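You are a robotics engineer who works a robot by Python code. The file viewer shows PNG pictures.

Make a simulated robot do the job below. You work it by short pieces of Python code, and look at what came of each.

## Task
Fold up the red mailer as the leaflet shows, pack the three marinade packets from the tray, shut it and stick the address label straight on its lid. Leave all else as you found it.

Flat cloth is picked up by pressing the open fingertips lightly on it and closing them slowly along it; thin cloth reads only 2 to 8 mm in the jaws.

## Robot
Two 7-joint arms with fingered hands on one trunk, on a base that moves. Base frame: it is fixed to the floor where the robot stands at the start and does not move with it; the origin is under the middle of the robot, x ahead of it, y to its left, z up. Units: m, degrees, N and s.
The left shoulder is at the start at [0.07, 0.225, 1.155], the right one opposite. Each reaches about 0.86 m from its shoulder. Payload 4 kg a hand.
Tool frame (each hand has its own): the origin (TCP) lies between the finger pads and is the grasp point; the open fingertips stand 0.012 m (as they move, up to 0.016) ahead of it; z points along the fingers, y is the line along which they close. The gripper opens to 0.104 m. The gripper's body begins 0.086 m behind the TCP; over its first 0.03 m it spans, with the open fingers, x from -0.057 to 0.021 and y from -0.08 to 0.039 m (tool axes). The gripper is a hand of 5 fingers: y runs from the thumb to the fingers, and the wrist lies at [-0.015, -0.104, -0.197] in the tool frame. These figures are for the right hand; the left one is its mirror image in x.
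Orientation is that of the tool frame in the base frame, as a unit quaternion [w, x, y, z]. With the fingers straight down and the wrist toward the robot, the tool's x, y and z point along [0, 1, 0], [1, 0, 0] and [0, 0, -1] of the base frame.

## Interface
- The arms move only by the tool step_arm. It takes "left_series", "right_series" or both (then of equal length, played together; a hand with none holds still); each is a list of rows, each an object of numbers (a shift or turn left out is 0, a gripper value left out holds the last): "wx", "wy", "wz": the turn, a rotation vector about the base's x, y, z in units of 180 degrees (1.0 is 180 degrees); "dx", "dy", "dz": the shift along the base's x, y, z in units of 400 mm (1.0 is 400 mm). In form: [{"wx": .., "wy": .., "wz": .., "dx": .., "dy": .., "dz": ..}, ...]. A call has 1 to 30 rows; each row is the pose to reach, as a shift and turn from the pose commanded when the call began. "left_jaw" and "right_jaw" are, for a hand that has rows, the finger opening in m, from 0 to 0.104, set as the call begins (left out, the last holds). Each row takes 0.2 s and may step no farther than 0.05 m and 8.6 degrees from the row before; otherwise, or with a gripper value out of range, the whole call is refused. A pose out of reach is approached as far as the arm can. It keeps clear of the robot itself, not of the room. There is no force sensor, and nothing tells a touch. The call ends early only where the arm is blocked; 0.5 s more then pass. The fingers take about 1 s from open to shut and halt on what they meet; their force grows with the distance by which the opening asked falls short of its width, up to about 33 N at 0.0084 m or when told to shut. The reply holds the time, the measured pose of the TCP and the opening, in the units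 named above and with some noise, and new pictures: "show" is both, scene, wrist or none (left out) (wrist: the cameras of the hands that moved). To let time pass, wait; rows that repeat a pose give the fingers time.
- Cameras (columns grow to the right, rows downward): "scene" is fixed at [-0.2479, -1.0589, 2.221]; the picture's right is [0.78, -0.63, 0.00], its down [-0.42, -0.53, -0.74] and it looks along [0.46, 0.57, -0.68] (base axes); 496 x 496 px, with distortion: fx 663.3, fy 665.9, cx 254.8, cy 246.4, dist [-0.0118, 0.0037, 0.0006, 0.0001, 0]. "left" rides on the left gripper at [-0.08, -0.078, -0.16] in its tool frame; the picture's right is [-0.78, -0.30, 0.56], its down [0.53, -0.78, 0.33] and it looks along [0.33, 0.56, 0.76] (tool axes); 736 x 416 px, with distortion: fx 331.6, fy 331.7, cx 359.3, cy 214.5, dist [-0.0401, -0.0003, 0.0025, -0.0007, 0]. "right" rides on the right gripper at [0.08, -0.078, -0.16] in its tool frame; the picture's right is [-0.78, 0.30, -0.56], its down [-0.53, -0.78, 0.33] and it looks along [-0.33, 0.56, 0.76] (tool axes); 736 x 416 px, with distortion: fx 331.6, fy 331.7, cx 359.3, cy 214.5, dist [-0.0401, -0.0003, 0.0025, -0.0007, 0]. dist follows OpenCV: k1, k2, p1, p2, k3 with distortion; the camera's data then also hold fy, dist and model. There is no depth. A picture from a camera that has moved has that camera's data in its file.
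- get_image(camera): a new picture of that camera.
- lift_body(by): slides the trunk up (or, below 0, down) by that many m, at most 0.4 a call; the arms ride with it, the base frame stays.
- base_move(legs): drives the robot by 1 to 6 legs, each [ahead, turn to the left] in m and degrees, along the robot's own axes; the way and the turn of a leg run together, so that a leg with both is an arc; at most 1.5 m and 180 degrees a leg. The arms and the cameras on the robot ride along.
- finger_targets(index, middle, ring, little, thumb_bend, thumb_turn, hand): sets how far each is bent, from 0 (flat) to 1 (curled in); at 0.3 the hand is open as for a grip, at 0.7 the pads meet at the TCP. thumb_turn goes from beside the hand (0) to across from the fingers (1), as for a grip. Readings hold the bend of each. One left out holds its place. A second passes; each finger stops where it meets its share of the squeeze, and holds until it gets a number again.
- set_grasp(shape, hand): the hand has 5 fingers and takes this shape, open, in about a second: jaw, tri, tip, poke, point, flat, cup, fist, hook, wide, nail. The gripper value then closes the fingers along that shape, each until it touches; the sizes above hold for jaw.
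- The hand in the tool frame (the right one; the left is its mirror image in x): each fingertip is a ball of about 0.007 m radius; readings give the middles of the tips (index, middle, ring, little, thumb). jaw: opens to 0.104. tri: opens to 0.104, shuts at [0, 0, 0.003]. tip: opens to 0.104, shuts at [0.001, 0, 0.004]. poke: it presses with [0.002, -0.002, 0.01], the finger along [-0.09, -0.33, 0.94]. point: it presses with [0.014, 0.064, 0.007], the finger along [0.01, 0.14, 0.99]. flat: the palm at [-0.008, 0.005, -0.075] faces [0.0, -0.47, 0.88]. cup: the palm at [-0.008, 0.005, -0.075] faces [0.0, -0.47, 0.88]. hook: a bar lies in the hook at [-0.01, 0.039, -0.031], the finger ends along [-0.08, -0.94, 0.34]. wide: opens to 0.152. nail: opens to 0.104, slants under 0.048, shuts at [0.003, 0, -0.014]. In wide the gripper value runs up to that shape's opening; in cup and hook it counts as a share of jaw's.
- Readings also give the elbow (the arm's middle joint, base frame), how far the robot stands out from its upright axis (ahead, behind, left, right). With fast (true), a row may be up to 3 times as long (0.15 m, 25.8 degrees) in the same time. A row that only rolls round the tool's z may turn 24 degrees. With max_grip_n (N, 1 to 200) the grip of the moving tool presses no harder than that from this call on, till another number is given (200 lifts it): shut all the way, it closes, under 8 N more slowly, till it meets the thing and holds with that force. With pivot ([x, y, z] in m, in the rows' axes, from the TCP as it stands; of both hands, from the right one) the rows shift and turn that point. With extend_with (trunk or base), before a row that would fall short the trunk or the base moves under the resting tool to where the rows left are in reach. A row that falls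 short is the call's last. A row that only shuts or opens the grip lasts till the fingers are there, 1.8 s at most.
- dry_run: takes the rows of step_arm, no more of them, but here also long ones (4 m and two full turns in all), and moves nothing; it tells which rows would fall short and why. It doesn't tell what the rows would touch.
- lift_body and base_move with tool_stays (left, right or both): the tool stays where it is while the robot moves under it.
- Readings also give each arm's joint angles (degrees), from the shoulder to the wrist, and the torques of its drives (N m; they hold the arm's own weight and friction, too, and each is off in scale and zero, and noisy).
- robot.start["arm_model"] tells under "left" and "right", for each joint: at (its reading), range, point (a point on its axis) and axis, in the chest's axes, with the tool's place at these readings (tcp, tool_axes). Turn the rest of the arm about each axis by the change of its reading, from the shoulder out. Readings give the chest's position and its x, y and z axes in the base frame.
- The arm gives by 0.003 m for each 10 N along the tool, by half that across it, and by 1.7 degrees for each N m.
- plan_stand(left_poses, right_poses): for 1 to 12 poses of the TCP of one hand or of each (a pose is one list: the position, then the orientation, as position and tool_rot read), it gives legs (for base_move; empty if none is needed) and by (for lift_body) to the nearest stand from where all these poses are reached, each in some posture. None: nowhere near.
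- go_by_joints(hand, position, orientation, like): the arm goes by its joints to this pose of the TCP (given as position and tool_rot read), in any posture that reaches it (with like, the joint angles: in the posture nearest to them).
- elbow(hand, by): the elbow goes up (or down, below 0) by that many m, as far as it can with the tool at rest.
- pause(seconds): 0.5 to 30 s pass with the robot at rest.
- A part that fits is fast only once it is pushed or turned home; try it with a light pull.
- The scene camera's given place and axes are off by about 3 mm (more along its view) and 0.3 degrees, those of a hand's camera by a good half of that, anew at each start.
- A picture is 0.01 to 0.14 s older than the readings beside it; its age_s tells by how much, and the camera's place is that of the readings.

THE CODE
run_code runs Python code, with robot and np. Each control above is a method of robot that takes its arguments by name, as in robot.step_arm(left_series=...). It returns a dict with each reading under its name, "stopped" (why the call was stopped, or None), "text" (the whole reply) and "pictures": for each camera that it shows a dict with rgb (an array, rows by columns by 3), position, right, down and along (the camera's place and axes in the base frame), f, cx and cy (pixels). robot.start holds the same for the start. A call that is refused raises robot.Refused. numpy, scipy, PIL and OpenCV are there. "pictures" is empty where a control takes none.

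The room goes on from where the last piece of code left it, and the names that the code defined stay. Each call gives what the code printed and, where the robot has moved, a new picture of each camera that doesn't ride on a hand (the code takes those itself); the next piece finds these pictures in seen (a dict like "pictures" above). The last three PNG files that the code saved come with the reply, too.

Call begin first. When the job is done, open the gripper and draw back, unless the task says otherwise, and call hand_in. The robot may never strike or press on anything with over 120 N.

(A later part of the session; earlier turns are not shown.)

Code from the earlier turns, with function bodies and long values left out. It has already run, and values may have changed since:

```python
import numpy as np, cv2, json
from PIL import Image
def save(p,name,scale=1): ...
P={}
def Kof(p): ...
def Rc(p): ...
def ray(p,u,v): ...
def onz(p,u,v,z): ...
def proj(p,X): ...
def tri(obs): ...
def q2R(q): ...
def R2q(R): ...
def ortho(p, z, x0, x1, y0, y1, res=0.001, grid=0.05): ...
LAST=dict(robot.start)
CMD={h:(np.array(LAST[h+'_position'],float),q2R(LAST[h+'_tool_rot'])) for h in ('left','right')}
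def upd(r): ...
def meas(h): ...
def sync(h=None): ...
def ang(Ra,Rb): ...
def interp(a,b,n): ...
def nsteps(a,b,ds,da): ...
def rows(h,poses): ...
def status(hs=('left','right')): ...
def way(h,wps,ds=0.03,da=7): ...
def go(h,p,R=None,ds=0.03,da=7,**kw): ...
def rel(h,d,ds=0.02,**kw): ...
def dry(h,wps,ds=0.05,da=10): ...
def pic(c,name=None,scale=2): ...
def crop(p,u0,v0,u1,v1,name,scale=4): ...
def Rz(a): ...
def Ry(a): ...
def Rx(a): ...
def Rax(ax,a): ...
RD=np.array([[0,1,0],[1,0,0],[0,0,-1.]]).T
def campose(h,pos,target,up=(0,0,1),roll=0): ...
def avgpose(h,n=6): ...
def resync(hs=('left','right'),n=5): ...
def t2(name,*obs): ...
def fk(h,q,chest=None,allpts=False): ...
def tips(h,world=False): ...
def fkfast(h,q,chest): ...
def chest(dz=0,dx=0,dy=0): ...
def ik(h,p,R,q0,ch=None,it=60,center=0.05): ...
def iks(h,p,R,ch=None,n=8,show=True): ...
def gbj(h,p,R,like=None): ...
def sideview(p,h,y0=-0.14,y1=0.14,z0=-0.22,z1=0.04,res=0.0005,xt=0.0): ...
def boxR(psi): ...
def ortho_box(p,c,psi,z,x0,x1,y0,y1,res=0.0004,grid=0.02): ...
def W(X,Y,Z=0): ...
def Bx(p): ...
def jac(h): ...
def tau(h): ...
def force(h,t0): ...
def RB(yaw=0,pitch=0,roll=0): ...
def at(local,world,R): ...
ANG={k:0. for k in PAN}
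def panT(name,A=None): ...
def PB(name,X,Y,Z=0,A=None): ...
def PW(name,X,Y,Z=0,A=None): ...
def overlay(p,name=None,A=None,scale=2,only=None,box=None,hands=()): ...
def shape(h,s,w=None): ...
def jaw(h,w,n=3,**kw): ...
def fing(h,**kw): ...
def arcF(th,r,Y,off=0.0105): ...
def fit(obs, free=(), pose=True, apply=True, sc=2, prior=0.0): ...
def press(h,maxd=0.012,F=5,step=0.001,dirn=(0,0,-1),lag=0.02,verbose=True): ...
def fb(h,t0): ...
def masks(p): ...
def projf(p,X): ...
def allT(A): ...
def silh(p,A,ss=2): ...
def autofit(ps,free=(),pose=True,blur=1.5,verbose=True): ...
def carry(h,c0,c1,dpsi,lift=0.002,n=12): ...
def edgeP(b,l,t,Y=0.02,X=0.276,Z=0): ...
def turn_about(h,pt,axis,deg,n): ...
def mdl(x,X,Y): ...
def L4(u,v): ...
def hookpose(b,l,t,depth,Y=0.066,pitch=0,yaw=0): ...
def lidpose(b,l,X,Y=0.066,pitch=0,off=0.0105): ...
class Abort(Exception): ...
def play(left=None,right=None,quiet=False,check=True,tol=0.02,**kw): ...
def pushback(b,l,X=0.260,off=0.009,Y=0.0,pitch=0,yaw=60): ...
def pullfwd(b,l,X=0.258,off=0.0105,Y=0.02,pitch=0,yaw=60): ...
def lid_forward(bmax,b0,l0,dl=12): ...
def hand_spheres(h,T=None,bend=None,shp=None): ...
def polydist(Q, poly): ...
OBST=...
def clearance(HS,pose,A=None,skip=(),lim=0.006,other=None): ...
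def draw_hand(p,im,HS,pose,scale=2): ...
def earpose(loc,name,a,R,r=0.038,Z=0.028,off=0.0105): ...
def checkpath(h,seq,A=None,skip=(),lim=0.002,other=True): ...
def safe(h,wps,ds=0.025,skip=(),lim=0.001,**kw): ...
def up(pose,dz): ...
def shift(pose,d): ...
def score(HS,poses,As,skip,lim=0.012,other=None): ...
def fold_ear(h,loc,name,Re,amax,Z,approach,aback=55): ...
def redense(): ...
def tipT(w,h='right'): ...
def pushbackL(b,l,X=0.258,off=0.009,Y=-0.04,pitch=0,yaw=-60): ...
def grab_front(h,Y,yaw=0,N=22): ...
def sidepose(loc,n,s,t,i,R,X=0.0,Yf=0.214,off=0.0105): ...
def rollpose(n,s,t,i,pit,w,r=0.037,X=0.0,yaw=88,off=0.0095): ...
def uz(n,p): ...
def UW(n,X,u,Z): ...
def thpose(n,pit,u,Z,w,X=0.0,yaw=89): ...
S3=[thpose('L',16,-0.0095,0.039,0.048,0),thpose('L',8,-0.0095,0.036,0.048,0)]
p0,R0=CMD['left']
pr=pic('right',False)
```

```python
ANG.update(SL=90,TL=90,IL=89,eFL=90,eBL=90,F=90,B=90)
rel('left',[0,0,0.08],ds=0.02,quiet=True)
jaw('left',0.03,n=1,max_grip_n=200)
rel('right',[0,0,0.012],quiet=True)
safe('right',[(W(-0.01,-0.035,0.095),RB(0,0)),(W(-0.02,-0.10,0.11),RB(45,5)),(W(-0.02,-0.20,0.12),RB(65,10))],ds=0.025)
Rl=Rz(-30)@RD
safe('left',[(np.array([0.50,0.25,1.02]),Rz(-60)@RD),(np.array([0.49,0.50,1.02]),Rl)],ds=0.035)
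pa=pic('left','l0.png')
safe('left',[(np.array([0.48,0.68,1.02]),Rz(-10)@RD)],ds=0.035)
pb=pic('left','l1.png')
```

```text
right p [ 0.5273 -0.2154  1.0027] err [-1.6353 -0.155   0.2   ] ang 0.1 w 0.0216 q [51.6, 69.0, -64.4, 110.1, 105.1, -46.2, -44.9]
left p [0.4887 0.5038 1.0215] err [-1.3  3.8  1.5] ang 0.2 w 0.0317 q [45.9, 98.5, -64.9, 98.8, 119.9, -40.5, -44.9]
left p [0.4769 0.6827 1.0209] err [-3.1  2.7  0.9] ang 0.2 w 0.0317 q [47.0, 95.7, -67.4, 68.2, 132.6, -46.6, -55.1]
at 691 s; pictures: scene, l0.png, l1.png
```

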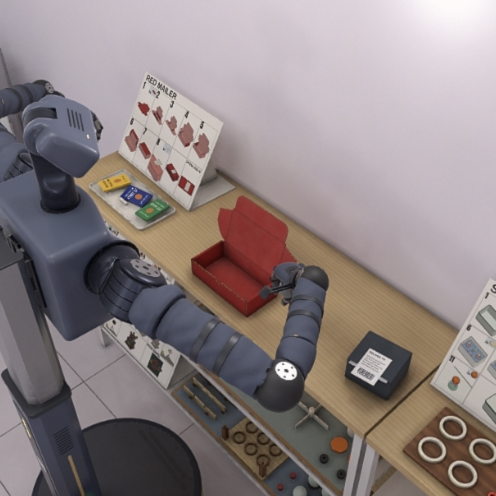

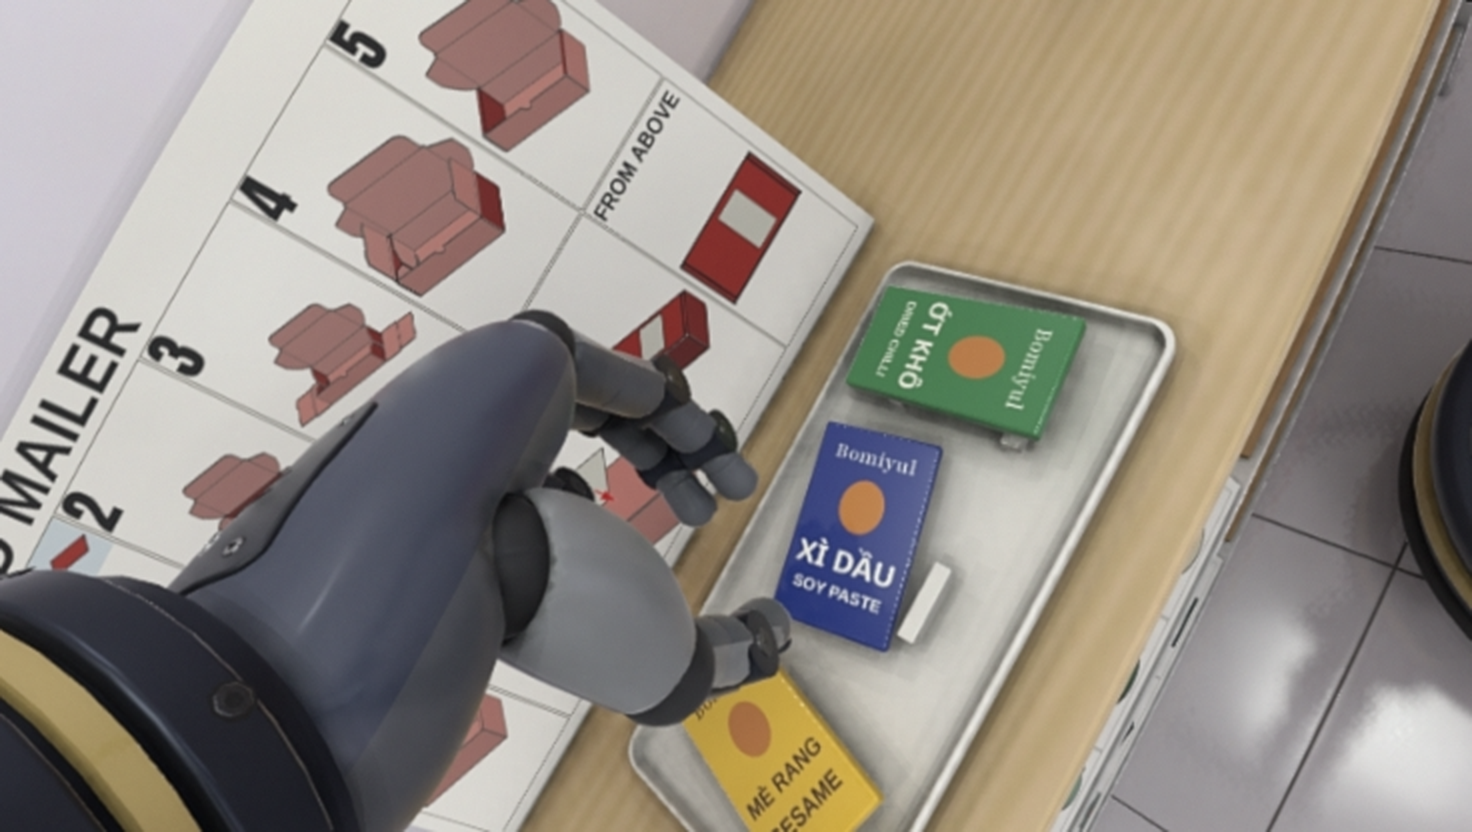

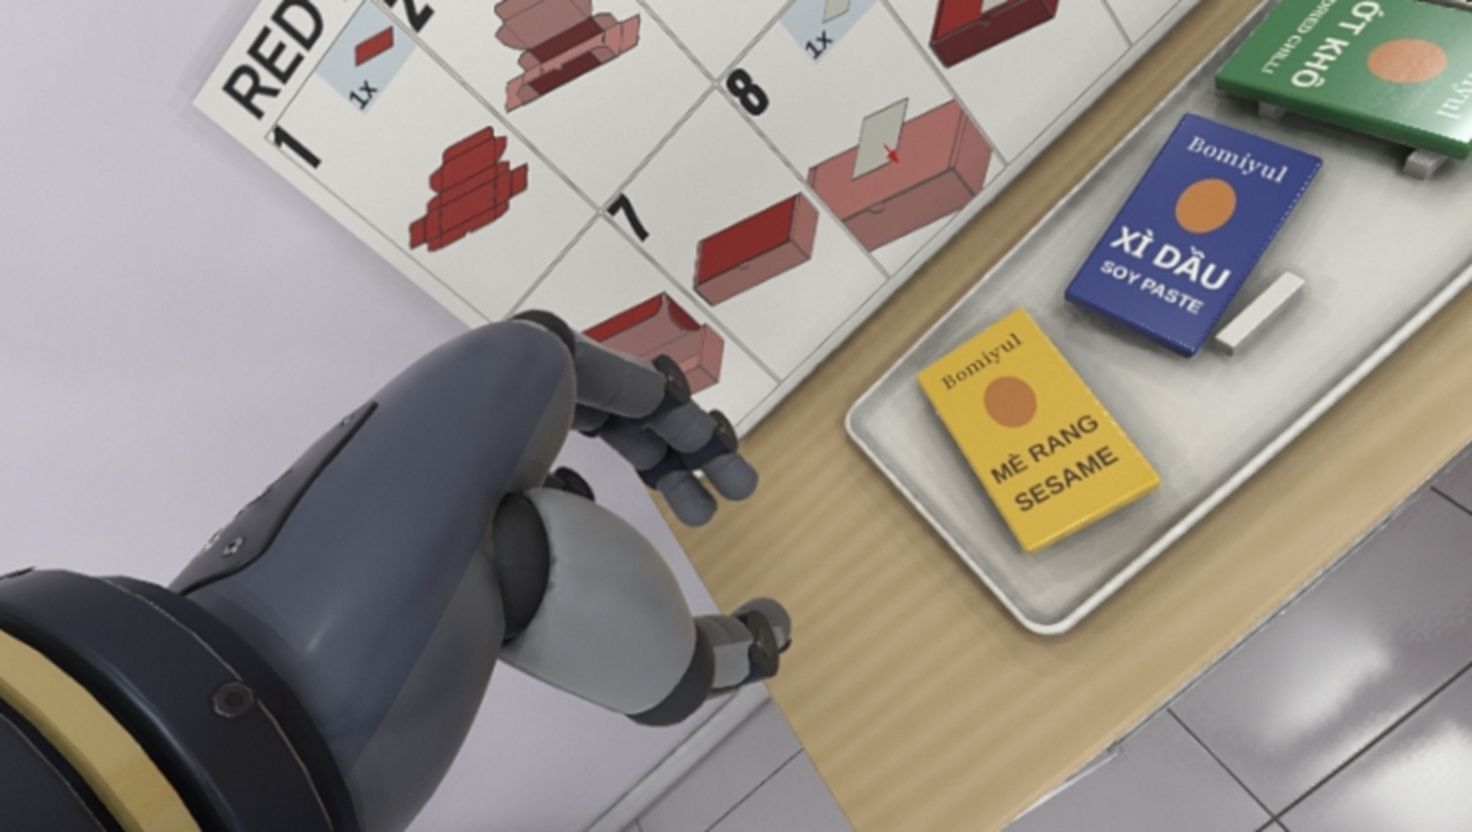

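```python
def t2(*obs):
    r=tri([(p,(u+0.5)/2-0.5,(v+0.5)/2-0.5) for p,u,v in obs]); return np.round(r[0],4),np.round(np.array(r[1])*1000,1)
for n,a,b in [('g1',(847,381),(1217,80)),('g2',(1038,430),(1466,147)),('b1',(829,422),(1187,114)),('b2',(942,446),(1322,158)),('b3',(888,646),(1193,350)),('b4',(776,611),(1066,295)),('y1',(779,673),(1022,309)),('y2',(881,798),(1158,480)),('bar1',(950,568),(1304,280)),('bar2',(912,642),(1232,349)),('gdot',(976,357),(1407,61)),('bdot',(862,507),(1206,206)),('ydot',(749,729),(1010,402))]:
    print(n,*t2((pa,*a),(pb,*b)))
crop(pb,440,0,736,300,'c1.png',4); crop(pa,370,110,620,416,'c0.png',4)
```

```text
g1 [0.5697 0.4216 0.8932] [0.6 0.6]
g2 [0.4766 0.4054 0.8905] [0.3 0.3]
b1 [0.5623 0.4452 0.8997] [0.2 0.2]
b2 [0.5122 0.4289 0.8851] [0.3 0.3]
b3 [0.4863 0.5196 0.882 ] [0.5 0.5]
b4 [0.5356 0.5365 0.896 ] [0.7 0.7]
y1 [0.5222 0.5562 0.9129] [12.3 12.3]
y2 [0.4525 0.569  0.8927] [0.5 0.5]
bar1 [0.4789 0.4754 0.8867] [0.1 0.1]
bar2 [0.4766 0.5114 0.8849] [0.2 0.2]
gdot [0.515  0.3871 0.8966] [0. 0.]
bdot [0.5262 0.4728 0.8935] [0.1 0.1]
ydot [0.5141 0.5863 0.8974] [0. 0.]
at 691 s; pictures: c1.png, c0.png
```

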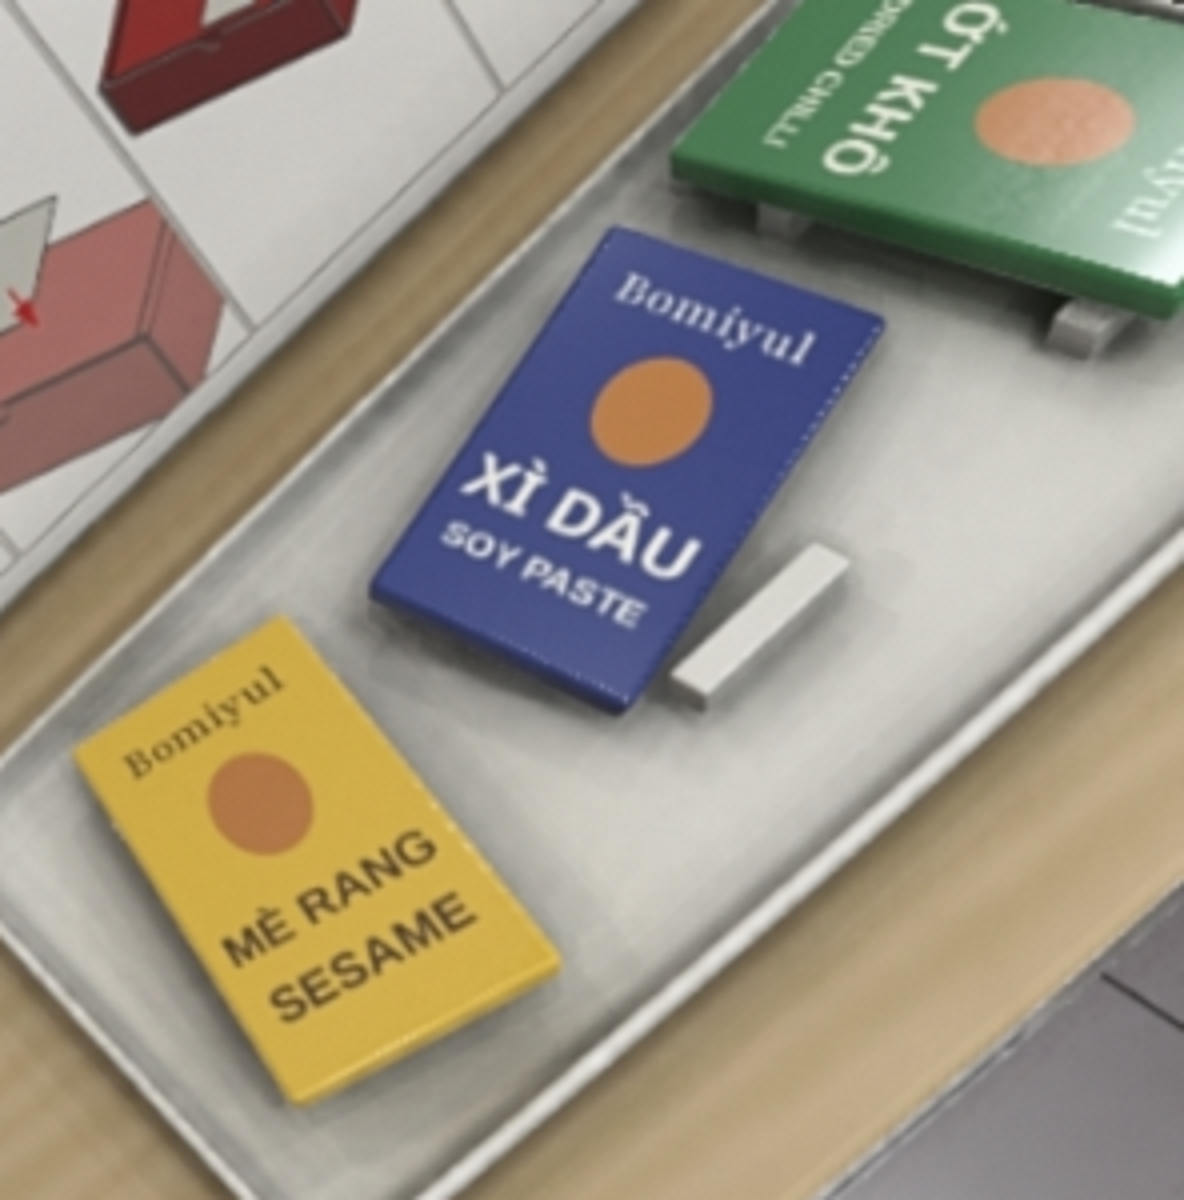

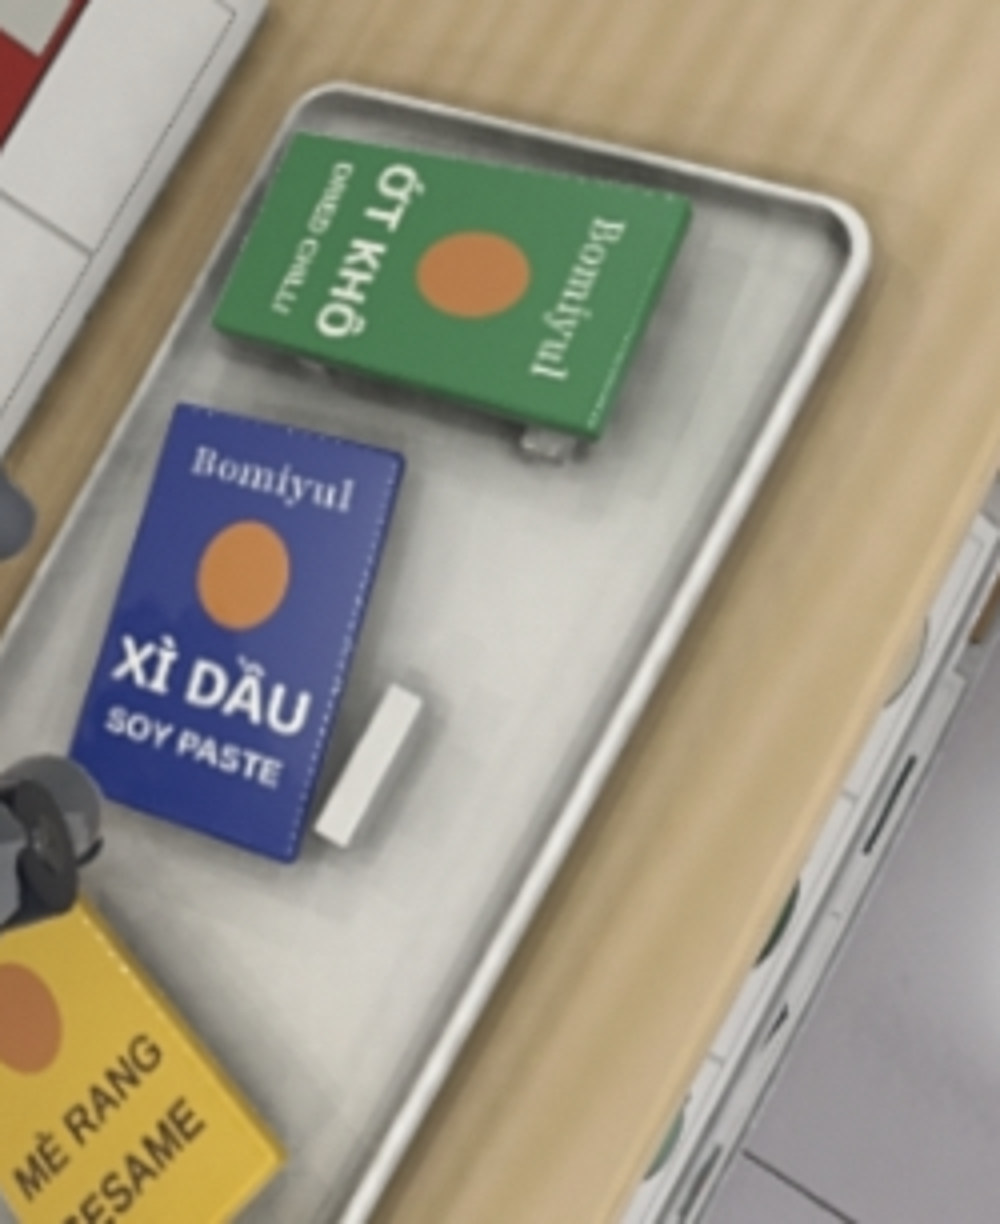

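```python
def picavg(c,n=4,name=False):
    L=[pic(c,False) for _ in range(n)]
    p=dict(L[-1]); p['rgb']=np.mean([np.asarray(q['rgb'],float) for q in L],0).round().astype(np.uint8)
    p['position']=np.mean([q['position'] for q in L],0)
    M=np.mean([np.stack([q['right'],q['down'],q['along']],1) for q in L],0); U,_,Vt=np.linalg.svd(M); M=U@Vt
    p['right'],p['down'],p['along']=M[:,0],M[:,1],M[:,2]
    P[c]=p
    if name: save(p,name,2)
    return p
pb=picavg('left')
safe('left',[(np.array([0.48,0.62,0.99]),Rz(-10)@RD)],ds=0.03)
pc=picavg('left',name='l0.png')
safe('left',[(np.array([0.50,0.50,0.985]),Rz(-60)@RD)],ds=0.03)
pd=picavg('left',name='l1.png')
safe('left',[(np.array([0.52,0.46,0.985]),Rz(10)@Ry(-20)@RD)],ds=0.03)
pe=picavg('left',name='l2.png')
```

```text
left p [0.4783 0.6202 0.9887] err [-1.7  0.2 -1.3] ang 0.4 w 0.0317 q [43.1, 98.4, -70.1, 83.5, 128.3, -33.5, -45.8]
left p [0.4998 0.4995 0.9856] err [-0.2 -0.5  0.6] ang 0.5 w 0.0317 q [48.6, 86.5, -65.0, 82.7, 127.9, -61.3, -80.0]
left p [0.5184 0.4584 0.9843] err [-1.6 -1.6 -0.7] ang 0.3 w 0.0317 q [-25.5, 44.5, 24.5, 121.0, 32.1, -48.3, 21.6]
at 699 s; pictures: scene, l0.png, l1.png, l2.png
```

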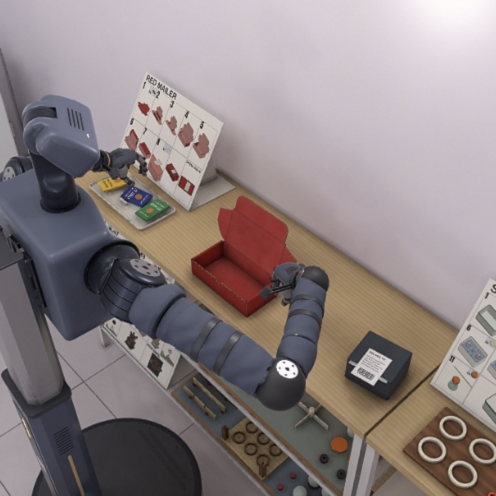

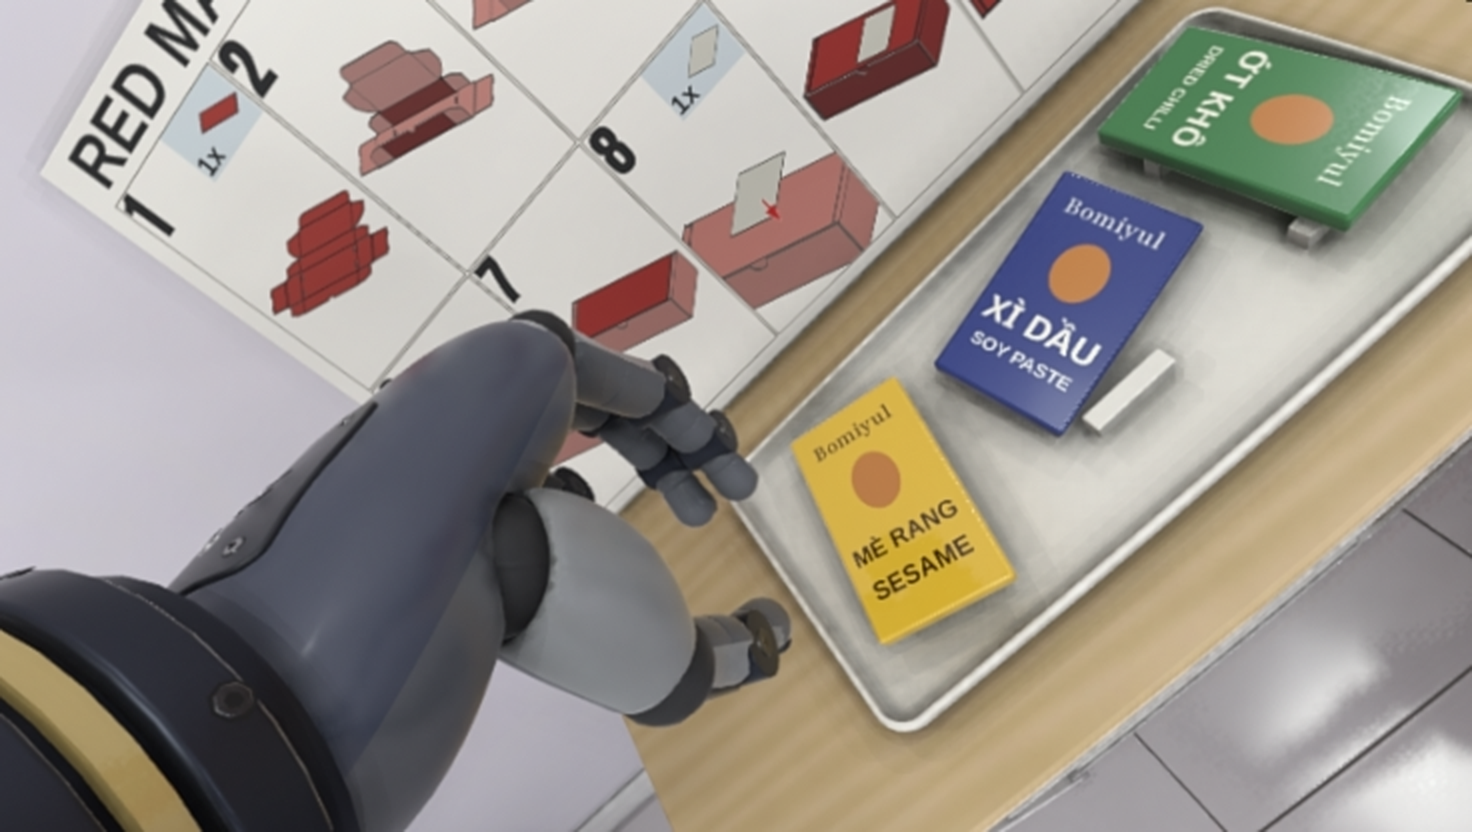

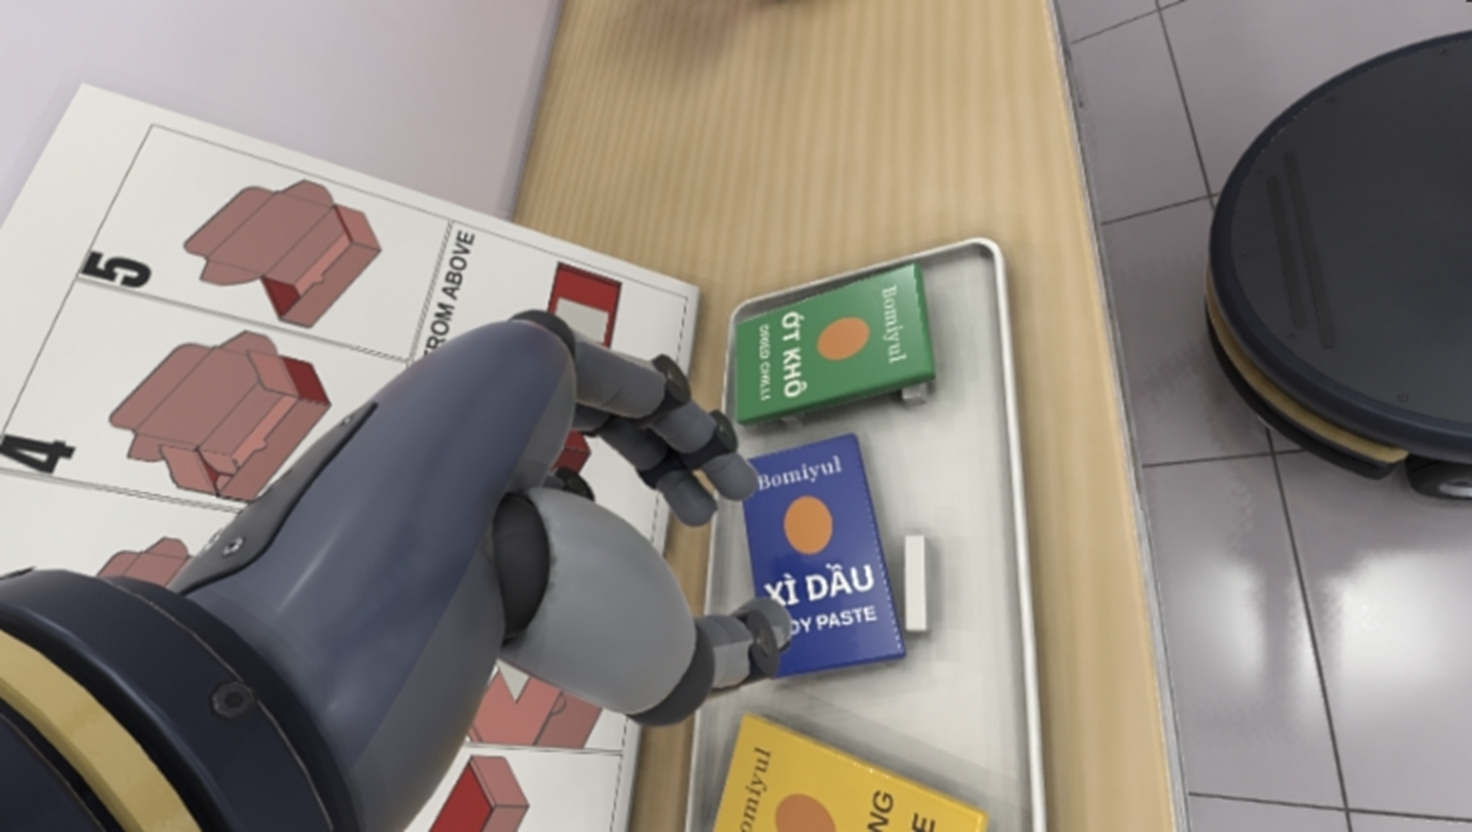

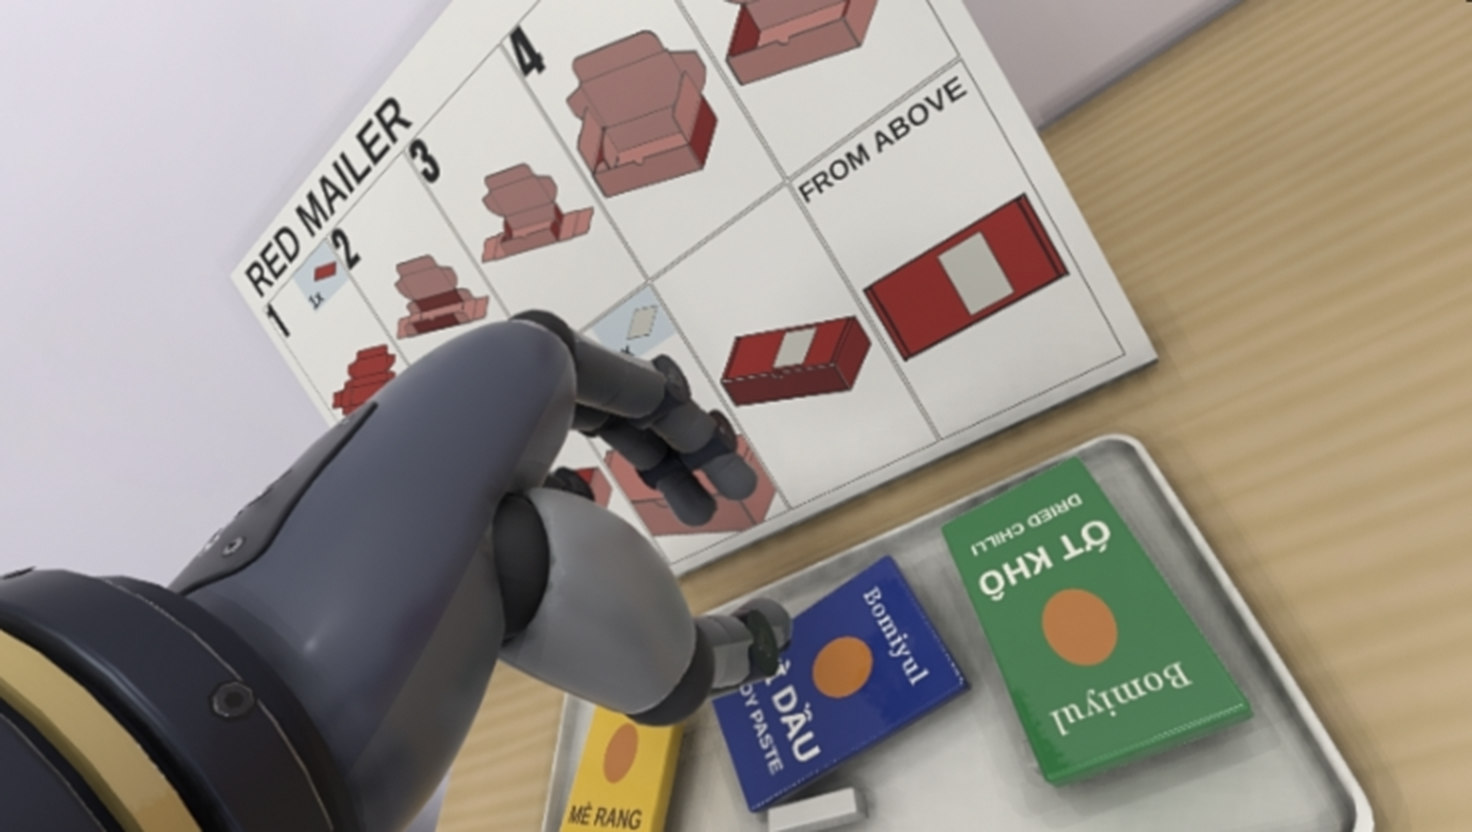

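```python
print(LAST['left_elbow'])
obs={
'gdot':[(pb,1407,61),(pc,1290,119),(pd,843,339),(pe,1080,626),(pa,976,357)],
'bdot':[(pb,1206,206),(pc,1080,273),(pd,808,524),(pe,843,666),(pa,862,507)],
'ydot':[(pb,1010,402),(pc,876,479),(pe,621,754),(pa,749,729)],
'g1':[(pb,1217,79),(pc,1099,132),(pe,943,527),(pa,847,380)],
'g2':[(pc,1349,216),(pd,927,371),(pe,1046,770),(pa,1036,428)],
'g3':[(pc,1461,87),(pd,917,265),(pe,1248,702),(pa,1082,319)],
'g4':[(pc,1190,28),(pe,1075,456),(pa,890,287)],
'b1':[(pb,1187,114),(pc,1066,171),(pe,889,556),(pa,829,422)],
'b2':[(pb,1322,158),(pc,1203,224),(pd,853,435),(pe,963,680),(pa,940,446)],
'b3':[(pb,1193,347),(pc,1062,429),(pd,900,656),(pe,752,804),(pa,886,645)],
'b4':[(pb,1066,295),(pc,936,364),(pa,776,611)],
'y1':[(pb,1022,309),(pc,892,379),(pd,746,716)],
'y2':[(pb,1157,479),(pc,1010,573),(pa,879,797),(pd,984,814)],
'y3':[(pb,1029,544),(pc,882,636)],
'y4':[(pb,918,377),(pc,792,444)],
'bar1':[(pb,1304,280),(pc,1174,361),(pd,923,536),(pe,854,810),(pa,950,568)],
'bar2':[(pb,1232,349),(pc,1099,430),(pd,925,630),(pa,912,642)],
}
PK={}
for k,o in obs.items():
    PK[k],e=t2(*o); print(k,PK[k],e)
im=ortho(pc,0.897,0.40,0.62,0.32,0.70,res=0.0004); Image.fromarray(im).save('o.png')
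```

```text
[0.0438, 0.4635, 1.0753]
gdot [0.5115 0.3894 0.9025] [2.2 0.1 2.6 0.9 0.8]
bdot [0.5227 0.4733 0.8991] [2.3 0.3 2.9 1.1 0.8]
ydot [0.5114 0.5858 0.9018] [1.2 0.5 1.3 1.4]
g1 [0.5653 0.4243 0.9002] [1.6 0.7 1.1 1.9]
g2 [0.4718 0.4099 0.9049] [1.9 1.2 1.2 1.7]
g3 [0.4784 0.3584 0.9051] [0.6 1.9 0.4 0.9]
g4 [0.5702 0.3719 0.9041] [0.6 0.4 0.7]
b1 [0.5589 0.4467 0.9044] [1.4 1.  1.  1.1]
b2 [0.5084 0.4315 0.8928] [2.3 0.8 2.4 1.2 1.3]
b3 [0.4832 0.5201 0.8914] [2.1 0.9 1.6 1.5 1.8]
b4 [0.5356 0.5363 0.8964] [0.5 0.6 0.9]
y1 [0.549  0.5518 0.8891] [0.6 1.7 1.4]
y2 [0.4526 0.5686 0.8914] [1.3 1.1 1.2 3.1]
y3 [0.4617 0.621  0.8985] [0.5 0.5]
y4 [0.5559 0.6068 0.8943] [0.2 0.2]
bar1 [0.4756 0.4765 0.8933] [2.4 1.  3.  1.3 1.7]
bar2 [0.4762 0.5103 0.8838] [0.8 0.4 2.2 1.5]
at 699 s; pictures: o.png
```

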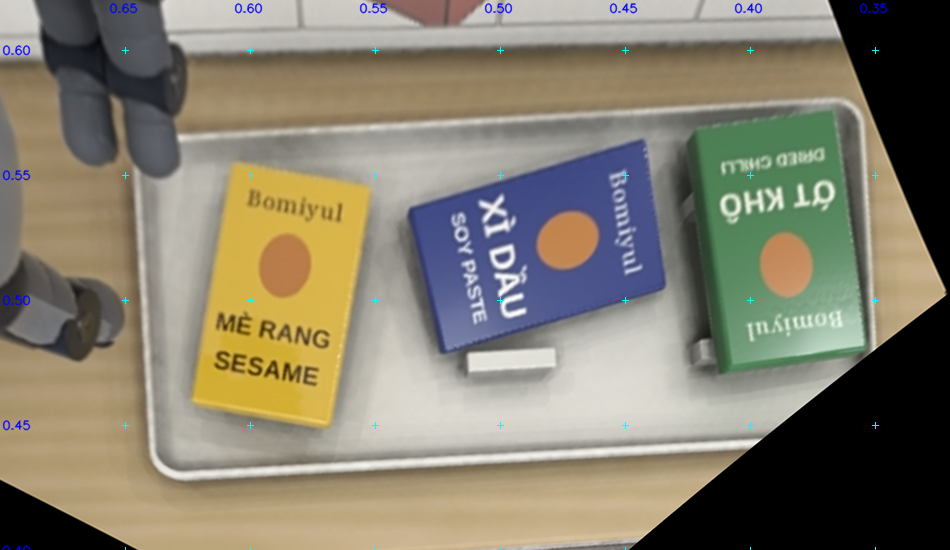

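```python
from scipy.optimize import least_squares
from scipy.spatial.transform import Rotation as Rot
from scipy.sparse import lil_matrix
def handmask(side):
    m=np.full((416,736),255,np.uint8)
    poly=np.array([(0,275),(80,270),(170,180),(260,145),(300,160),(385,205),(410,300),(400,345),(345,375),(250,350),(260,416),(0,416)])
    if side=='right': poly=np.array([(719-x,y) if x>0 else (736,y) for x,y in poly])
    cv2.fillPoly(m,[poly.astype(np.int32)],0); return m
def undist(p,uv): return cv2.undistortPoints(np.array(uv,float).reshape(-1,1,2),Kof(p),np.array(p['dist'],float)).reshape(-1,2)
def tracks(ps,side):
    sift=cv2.SIFT_create(contrastThreshold=0.015); F=[]
    for p in ps:
        g=cv2.resize(cv2.cvtColor(np.ascontiguousarray(p['rgb']).astype(np.uint8),cv2.COLOR_RGB2GRAY),None,fx=2,fy=2,interpolation=cv2.INTER_CUBIC)
        k,d=sift.detectAndCompute(g,cv2.resize(handmask(side),None,fx=2,fy=2)); F.append((np.array([((q.pt[0]-0.25+0.5)/2-0.5,(q.pt[1]-0.25+0.5)/2-0.5) for q in k]),d))
    T=[]; bf=cv2.BFMatcher()
    for i in range(len(ps)):
        for j in range(i+1,len(ps)):
            if np.linalg.norm(ps[i]['position']-ps[j]['position'])<0.03: continue
            for m,n in bf.knnMatch(F[i][1],F[j][1],k=2):
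                if m.distance>0.7*n.distance: continue
                a,b=F[i][0][m.queryIdx],F[j][0][m.trainIdx]
                X,e=tri([(ps[i],*a),(ps[j],*b)]); d=(X-ps[i]['position'])@ps[i]['along']
                if 0.08<d<3 and (X-ps[j]['position'])@ps[j]['along']>0.08 and max(e)<0.002+0.008*d: T.append((X,[(i,a),(j,b)]))
    return T
def corr(p,c,own=None):
    q=dict(p); R=Rc(p); pos=np.array(p['position'])+R@c[:3]*1e-3; R=R@Rot.from_rotvec(np.radians(c[3:])).as_matrix()
    if own is not None: pos=pos+own[:3]*1e-3; R=Rot.from_rotvec(np.radians(own[3:])).as_matrix()@R
    q['position']=pos; q['right'],q['down'],q['along']=R[:,0],R[:,1],R[:,2]; return q
def BA(ps,T,sp=0.7,sa=0.08):
    n=len(ps); X0=np.array([t[0] for t in T]); O=[(k,i,undist(ps[i],uv)[0]) for k,t in enumerate(T) for i,uv in t[1]]
    ok=np.array([o[0] for o in O]); oi=np.array([o[1] for o in O]); ox=np.array([o[2] for o in O])
    def res(x):
        Q=[corr(p,x[:6],x[6+6*i:12+6*i]) for i,p in enumerate(ps)]
        Rs=np.array([Rc(q) for q in Q]); Ps=np.array([q['position'] for q in Q])
        # points by midpoint of rays
        D=np.einsum('nij,nj->ni',Rs[oi],np.c_[ox,np.ones(len(ox))]); D/=np.linalg.norm(D,axis=1)[:,None]
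        M=np.eye(3)[None]-D[:,:,None]*D[:,None,:]; A=np.zeros((len(T),3,3)); b=np.zeros((len(T),3))
        np.add.at(A,ok,M); np.add.at(b,ok,np.einsum('nij,nj->ni',M,Ps[oi])); X=np.linalg.solve(A,b[:,:,None])[:,:,0]
        Y=np.einsum('nji,nj->ni',Rs[oi],X[ok]-Ps[oi]); r=((Y[:,:2]/Y[:,2:]-ox)*331.6/0.4).ravel()
        r=r/np.sqrt(np.sqrt(1+r*r))
        return np.r_[r,x[:3]/1.8,x[3:6]/0.18,(x[6:].reshape(n,6)/np.array([sp]*3+[sa]*3)).ravel()]
    s=least_squares(res,np.zeros(6+6*n),x_scale=np.array(([1]*3+[0.1]*3)*(n+1)))
    print('tracks',len(T),'mount',np.round(s.x[:6],2),'sd',np.round(np.sqrt(np.diag(np.linalg.inv(s.jac.T@s.jac))[:6]),2),'rms',np.sqrt(np.mean(s.fun**2)).round(2)); print(np.round(s.x[6:].reshape(n,6),2))
    return s.x[:6],[corr(p,s.x[:6],s.x[6+6*i:12+6*i]) for i,p in enumerate(ps)]
ps5=[pa,pb,pc,pd,pe]; T=tracks(ps5,'left')
idx={id(p):i for i,p in enumerate(ps5)}
for k,o in obs.items():
    if 'dot' in k: T.append((PK[k],[(idx[id(p)],np.array([(u+.5)/2-.5,(v+.5)/2-.5])) for p,u,v in o]))
from collections import Counter; print(Counter(tuple(i for i,_ in t[1]) for t in T))
CL,Q5=BA(ps5,T)
for k,o in obs.items():
    PK[k],e=t2(*[(Q5[idx[id(p)]],u,v) for p,u,v in o]); print(k,PK[k],e)
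```

```text
Counter({(1, 2): 574, (0, 4): 239, (0, 3): 236, (0, 2): 172, (0, 1): 125, (2, 4): 121, (1, 3): 100, (3, 4): 87, (1, 4): 61, (1, 2, 3, 4, 0): 2, (1, 2, 4, 0): 1})
tracks 1718 mount [ 1.08  1.48 -2.03 -0.12  0.18 -0.02] sd [0.99 1.01 1.33 0.09 0.11 0.12] rms 0.48
[[ 0.19 -0.    1.15 -0.    0.2   0.01]
 [-0.97 -0.38 -0.3  -0.05 -0.05  0.01]
 [ 0.97 -0.08 -1.03  0.09  0.02  0.04]
 [ 0.05  0.58 -0.05  0.01 -0.08 -0.03]
 [-0.23 -0.11  0.23 -0.01 -0.09 -0.04]]
gdot [0.5093 0.3886 0.9003] [0.1 0.3 0.1 0.1 0.1]
bdot [0.5203 0.4732 0.8972] [0.2 0.1 0.2 0.2 0.3]
ydot [0.5083 0.5855 0.9004] [0.1 0.4 0.5 0.6]
g1 [0.5625 0.4234 0.8986] [0.8 0.1 0.5 0.6]
g2 [0.4702 0.4092 0.9005] [0.8 0.6 1.1 1.4]
g3 [0.4771 0.3566 0.9003] [1.1 1.3 0.5 0.2]
g4 [0.5694 0.3704 0.9003] [0.3 0.7 0.5]
b1 [0.5561 0.4459 0.9029] [0.2 0.4 0.2 0.4]
b2 [0.506  0.4311 0.8907] [0.1 0.6 0.7 0.8 0.3]
b3 [0.4804 0.5204 0.8898] [0.6 0.7 1.8 0.9 1.1]
b4 [0.5293 0.5364 0.9006] [0.2 0.9 1.1]
y1 [0.5386 0.5528 0.9009] [0.2 0.6 0.4]
y2 [0.4476 0.5686 0.8977] [0.4 0.9 0.3 1. ]
y3 [0.457  0.6197 0.9019] [0.2 0.2]
y4 [0.5495 0.6057 0.8981] [0.5 0.5]
bar1 [0.4728 0.4765 0.8914] [0.2 0.5 0.3 0.2 0.5]
bar2 [0.4709 0.5116 0.8895] [0.3 0.3 0.2 0.2]
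at 699 s; pictures: none, as the robot has not moved
```

```python
qa,qb,qc,qd,qe=Q5
ims=[]
for z in (0.890,0.894,0.898):
    a=ortho(qa,z,0.42,0.60,0.33,0.45,res=0.0004,grid=0.02).astype(float); e=ortho(qe,z,0.42,0.60,0.33,0.45,res=0.0004,grid=0.02).astype(float)
    im=np.stack([a.mean(2),e.mean(2),e.mean(2)],2); ims.append(im.astype(np.uint8))
Image.fromarray(cv2.resize(np.hstack(ims),None,fx=1.6,fy=1.6)).save('o.png')
Image.fromarray(np.hstack([ortho(qe,0.894,0.42,0.60,0.33,0.45,res=0.00025,grid=0.02),ortho(qa,0.894,0.42,0.60,0.33,0.45,res=0.00025,grid=0.02)])).save('o2.png')
```

```text
at 699 s; pictures: o.png, o2.png
```

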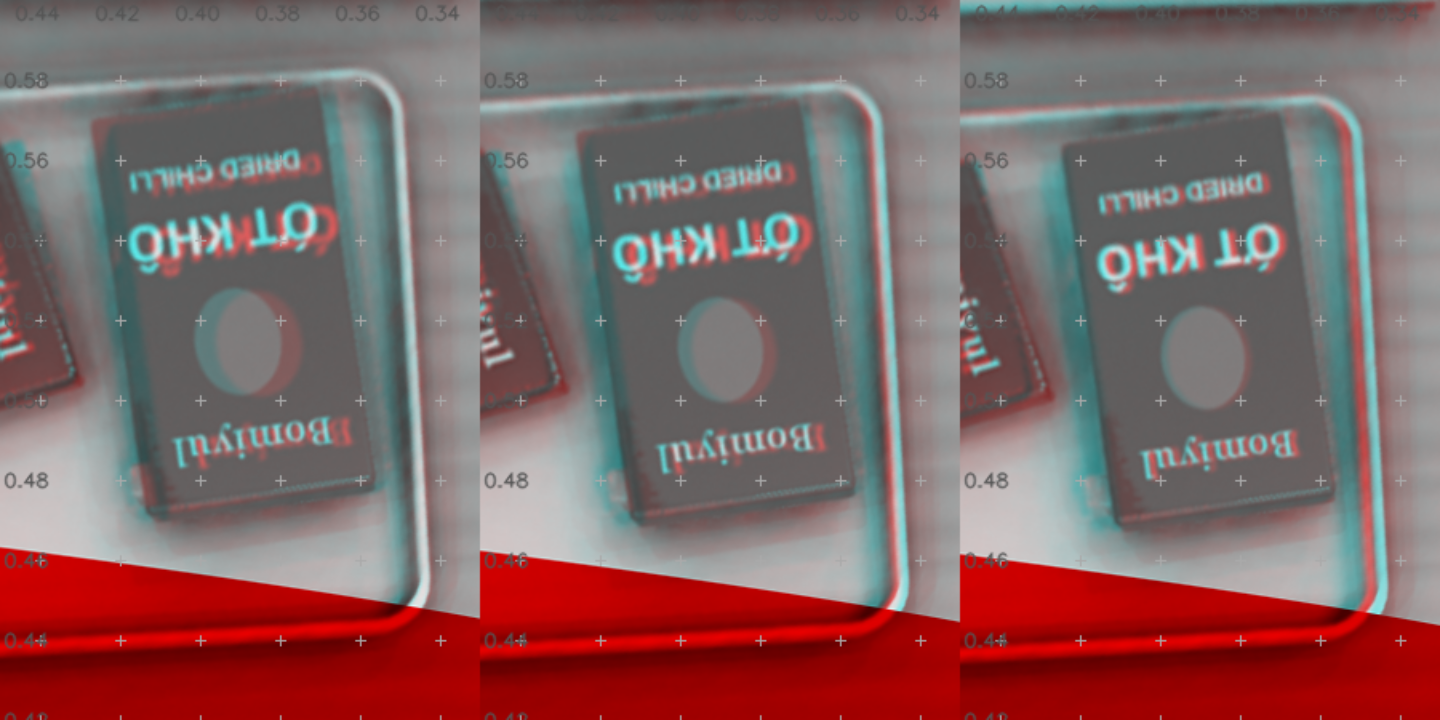

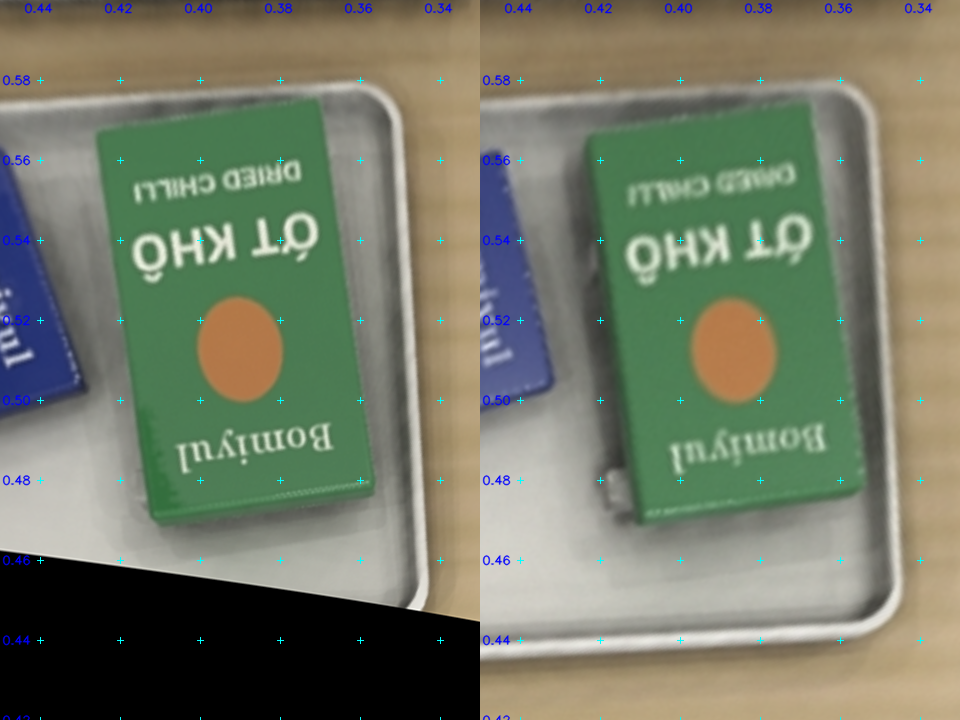

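```python
def rect(keys):
    C=np.array([PK[k] for k in keys]); c=C.mean(0)
    return c,C
cy,Cy=rect(['y1','y2','y3','y4']); cg,Cg=rect(['g1','g2','g3','g4']); cb,Cb=rect(['b1','b2','b3','b4'])
ay=np.degrees(np.arctan2(*((Cy[0]-Cy[1]+Cy[3]-Cy[2])[[1,0]]))); ag=np.degrees(np.arctan2(*((Cg[0]-Cg[1]+Cg[3]-Cg[2])[[1,0]])))
ab=np.degrees(np.arctan2(*((Cb[3]-Cb[0]+Cb[2]-Cb[1])[[1,0]]))); wv=(Cb[0]-Cb[1]+Cb[3]-Cb[2])/2
print(cy,ay,cg,ag,cb,ab,wv,np.linalg.norm(wv),np.degrees(np.arcsin(wv[2]/np.linalg.norm(wv))))
print([np.round(np.linalg.norm(C[i]-C[(i+1)%4]),4) for C in (Cy,Cg,Cb) for i in range(4)])
OBST.pop('tray',None)
# leaflet as a leaning slab
print(t2((qe,1157,359),(qa,873,221),(qd,699,287)), t2((qe,230,272),(qc,40,172),(qb,192,103)))
Ry_=Rz(ay-90)@RD
safe('left',[(np.array([0.50,0.50,0.985]),Rz(-60)@RD)],ds=0.03)
print(LAST['left_elbow'])
print(dry('left',way('left',[(np.array([cy[0],cy[1],0.96]),Ry_),(np.array([cy[0],cy[1],0.899]),Ry_)],0.03)))
```

```text
[0.4982 0.5867 0.8996] -9.224182295535899 [0.5198 0.3899 0.8999] 8.62484228202049 [0.518  0.4834 0.896 ] 106.24796725025092 [0.0495 0.0154 0.0115] 0.05310047080770566 12.50768636964742
[np.float64(0.0924), np.float64(0.0521), np.float64(0.0936), np.float64(0.0541), np.float64(0.0934), np.float64(0.0531), np.float64(0.0933), np.float64(0.0535), np.float64(0.0536), np.float64(0.0929), np.float64(0.0526), np.float64(0.0944)]
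(array([0.6124, 0.3301, 0.8846]), array([0.4, 0.8, 0.5])) (array([0.7559, 0.7538, 1.144 ]), array([1. , 0.5, 0.7]))
left p [0.4981 0.5003 0.9852] err [-1.9  0.3  0.2] ang 0.2 w 0.0317 q [4.3, 77.7, -9.2, 82.2, 114.0, -70.6, -74.0]
[0.1597, 0.5501, 1.2234]
every row is in reach
left fingertips at the last pose, as now bent (base frame): [[0.485, 0.566, 0.896], [0.502, 0.563, 0.896], [0.523, 0.59, 0.955], [0.534, 0.589, 0.962], [0.501, 0.609, 0.897]]
at 702 s; pictures: scene
```

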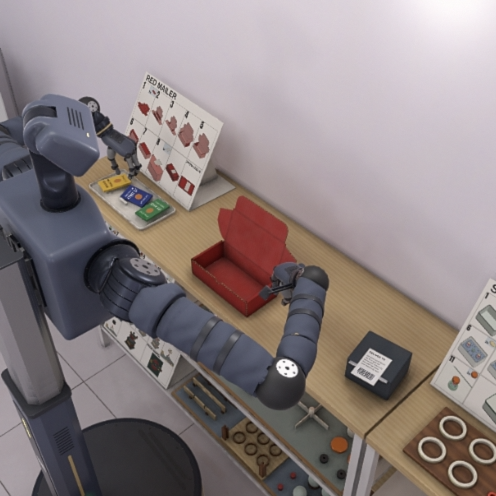

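```python
jaw('left',0.068,n=2)
gy=np.array([cy[0],cy[1],0.899])+Rz(ay)@np.array([-0.002,0,0])
safe('left',[(gy+[0,0,0.06],Ry_),(gy+[0,0,0.025],Ry_)],ds=0.025)
def drawP(p,C,name,hands=('left',),box=None,scale=2):
    im=overlay(p,None,only=('none',),hands=hands,scale=scale)
    for Cc in C:
        uv=(proj(p,Cc)+0.5)*scale-0.5; cv2.polylines(im,[np.round(uv*16).astype(np.int32)],True,(0,255,255),1,cv2.LINE_AA,4)
    if box: im=im[box[1]*scale:box[3]*scale,box[0]*scale:box[2]*scale]
    Image.fromarray(im).save(name)
drawP(corr(pic('left',False),CL),[Cy,Cb,Cg],'l0.png')
print(tips('left',True))
safe('left',[(gy,Ry_)],ds=0.01)
drawP(corr(pic('left',False),CL),[Cy,Cb,Cg],'l1.png')
print(tips('left',True))
```

```text
left p [0.4957 0.5845 0.9253] err [-0.5009 -2.5206  1.3   ] ang 0.1 w 0.0661 q [50.1, 54.8, -31.3, 27.1, 85.0, -107.8, -134.1]
[[0.4821 0.5458 0.9219]
 [0.4989 0.5426 0.9209]
 [0.5215 0.5883 0.9808]
 [0.5327 0.5881 0.9871]
 [0.503  0.6265 0.9216]]
left p [0.4955 0.586  0.8991] err [-0.7009 -1.0206  0.1   ] ang 0.1 w 0.0661 q [54.0, 51.5, -35.6, 17.3, 83.8, -105.4, -140.1]
[[0.4819 0.5473 0.8957]
 [0.4987 0.5441 0.8947]
 [0.5213 0.5898 0.9546]
 [0.5325 0.5896 0.9609]
 [0.5028 0.628  0.8954]]
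at 706 s; pictures: scene, l0.png, l1.png
```

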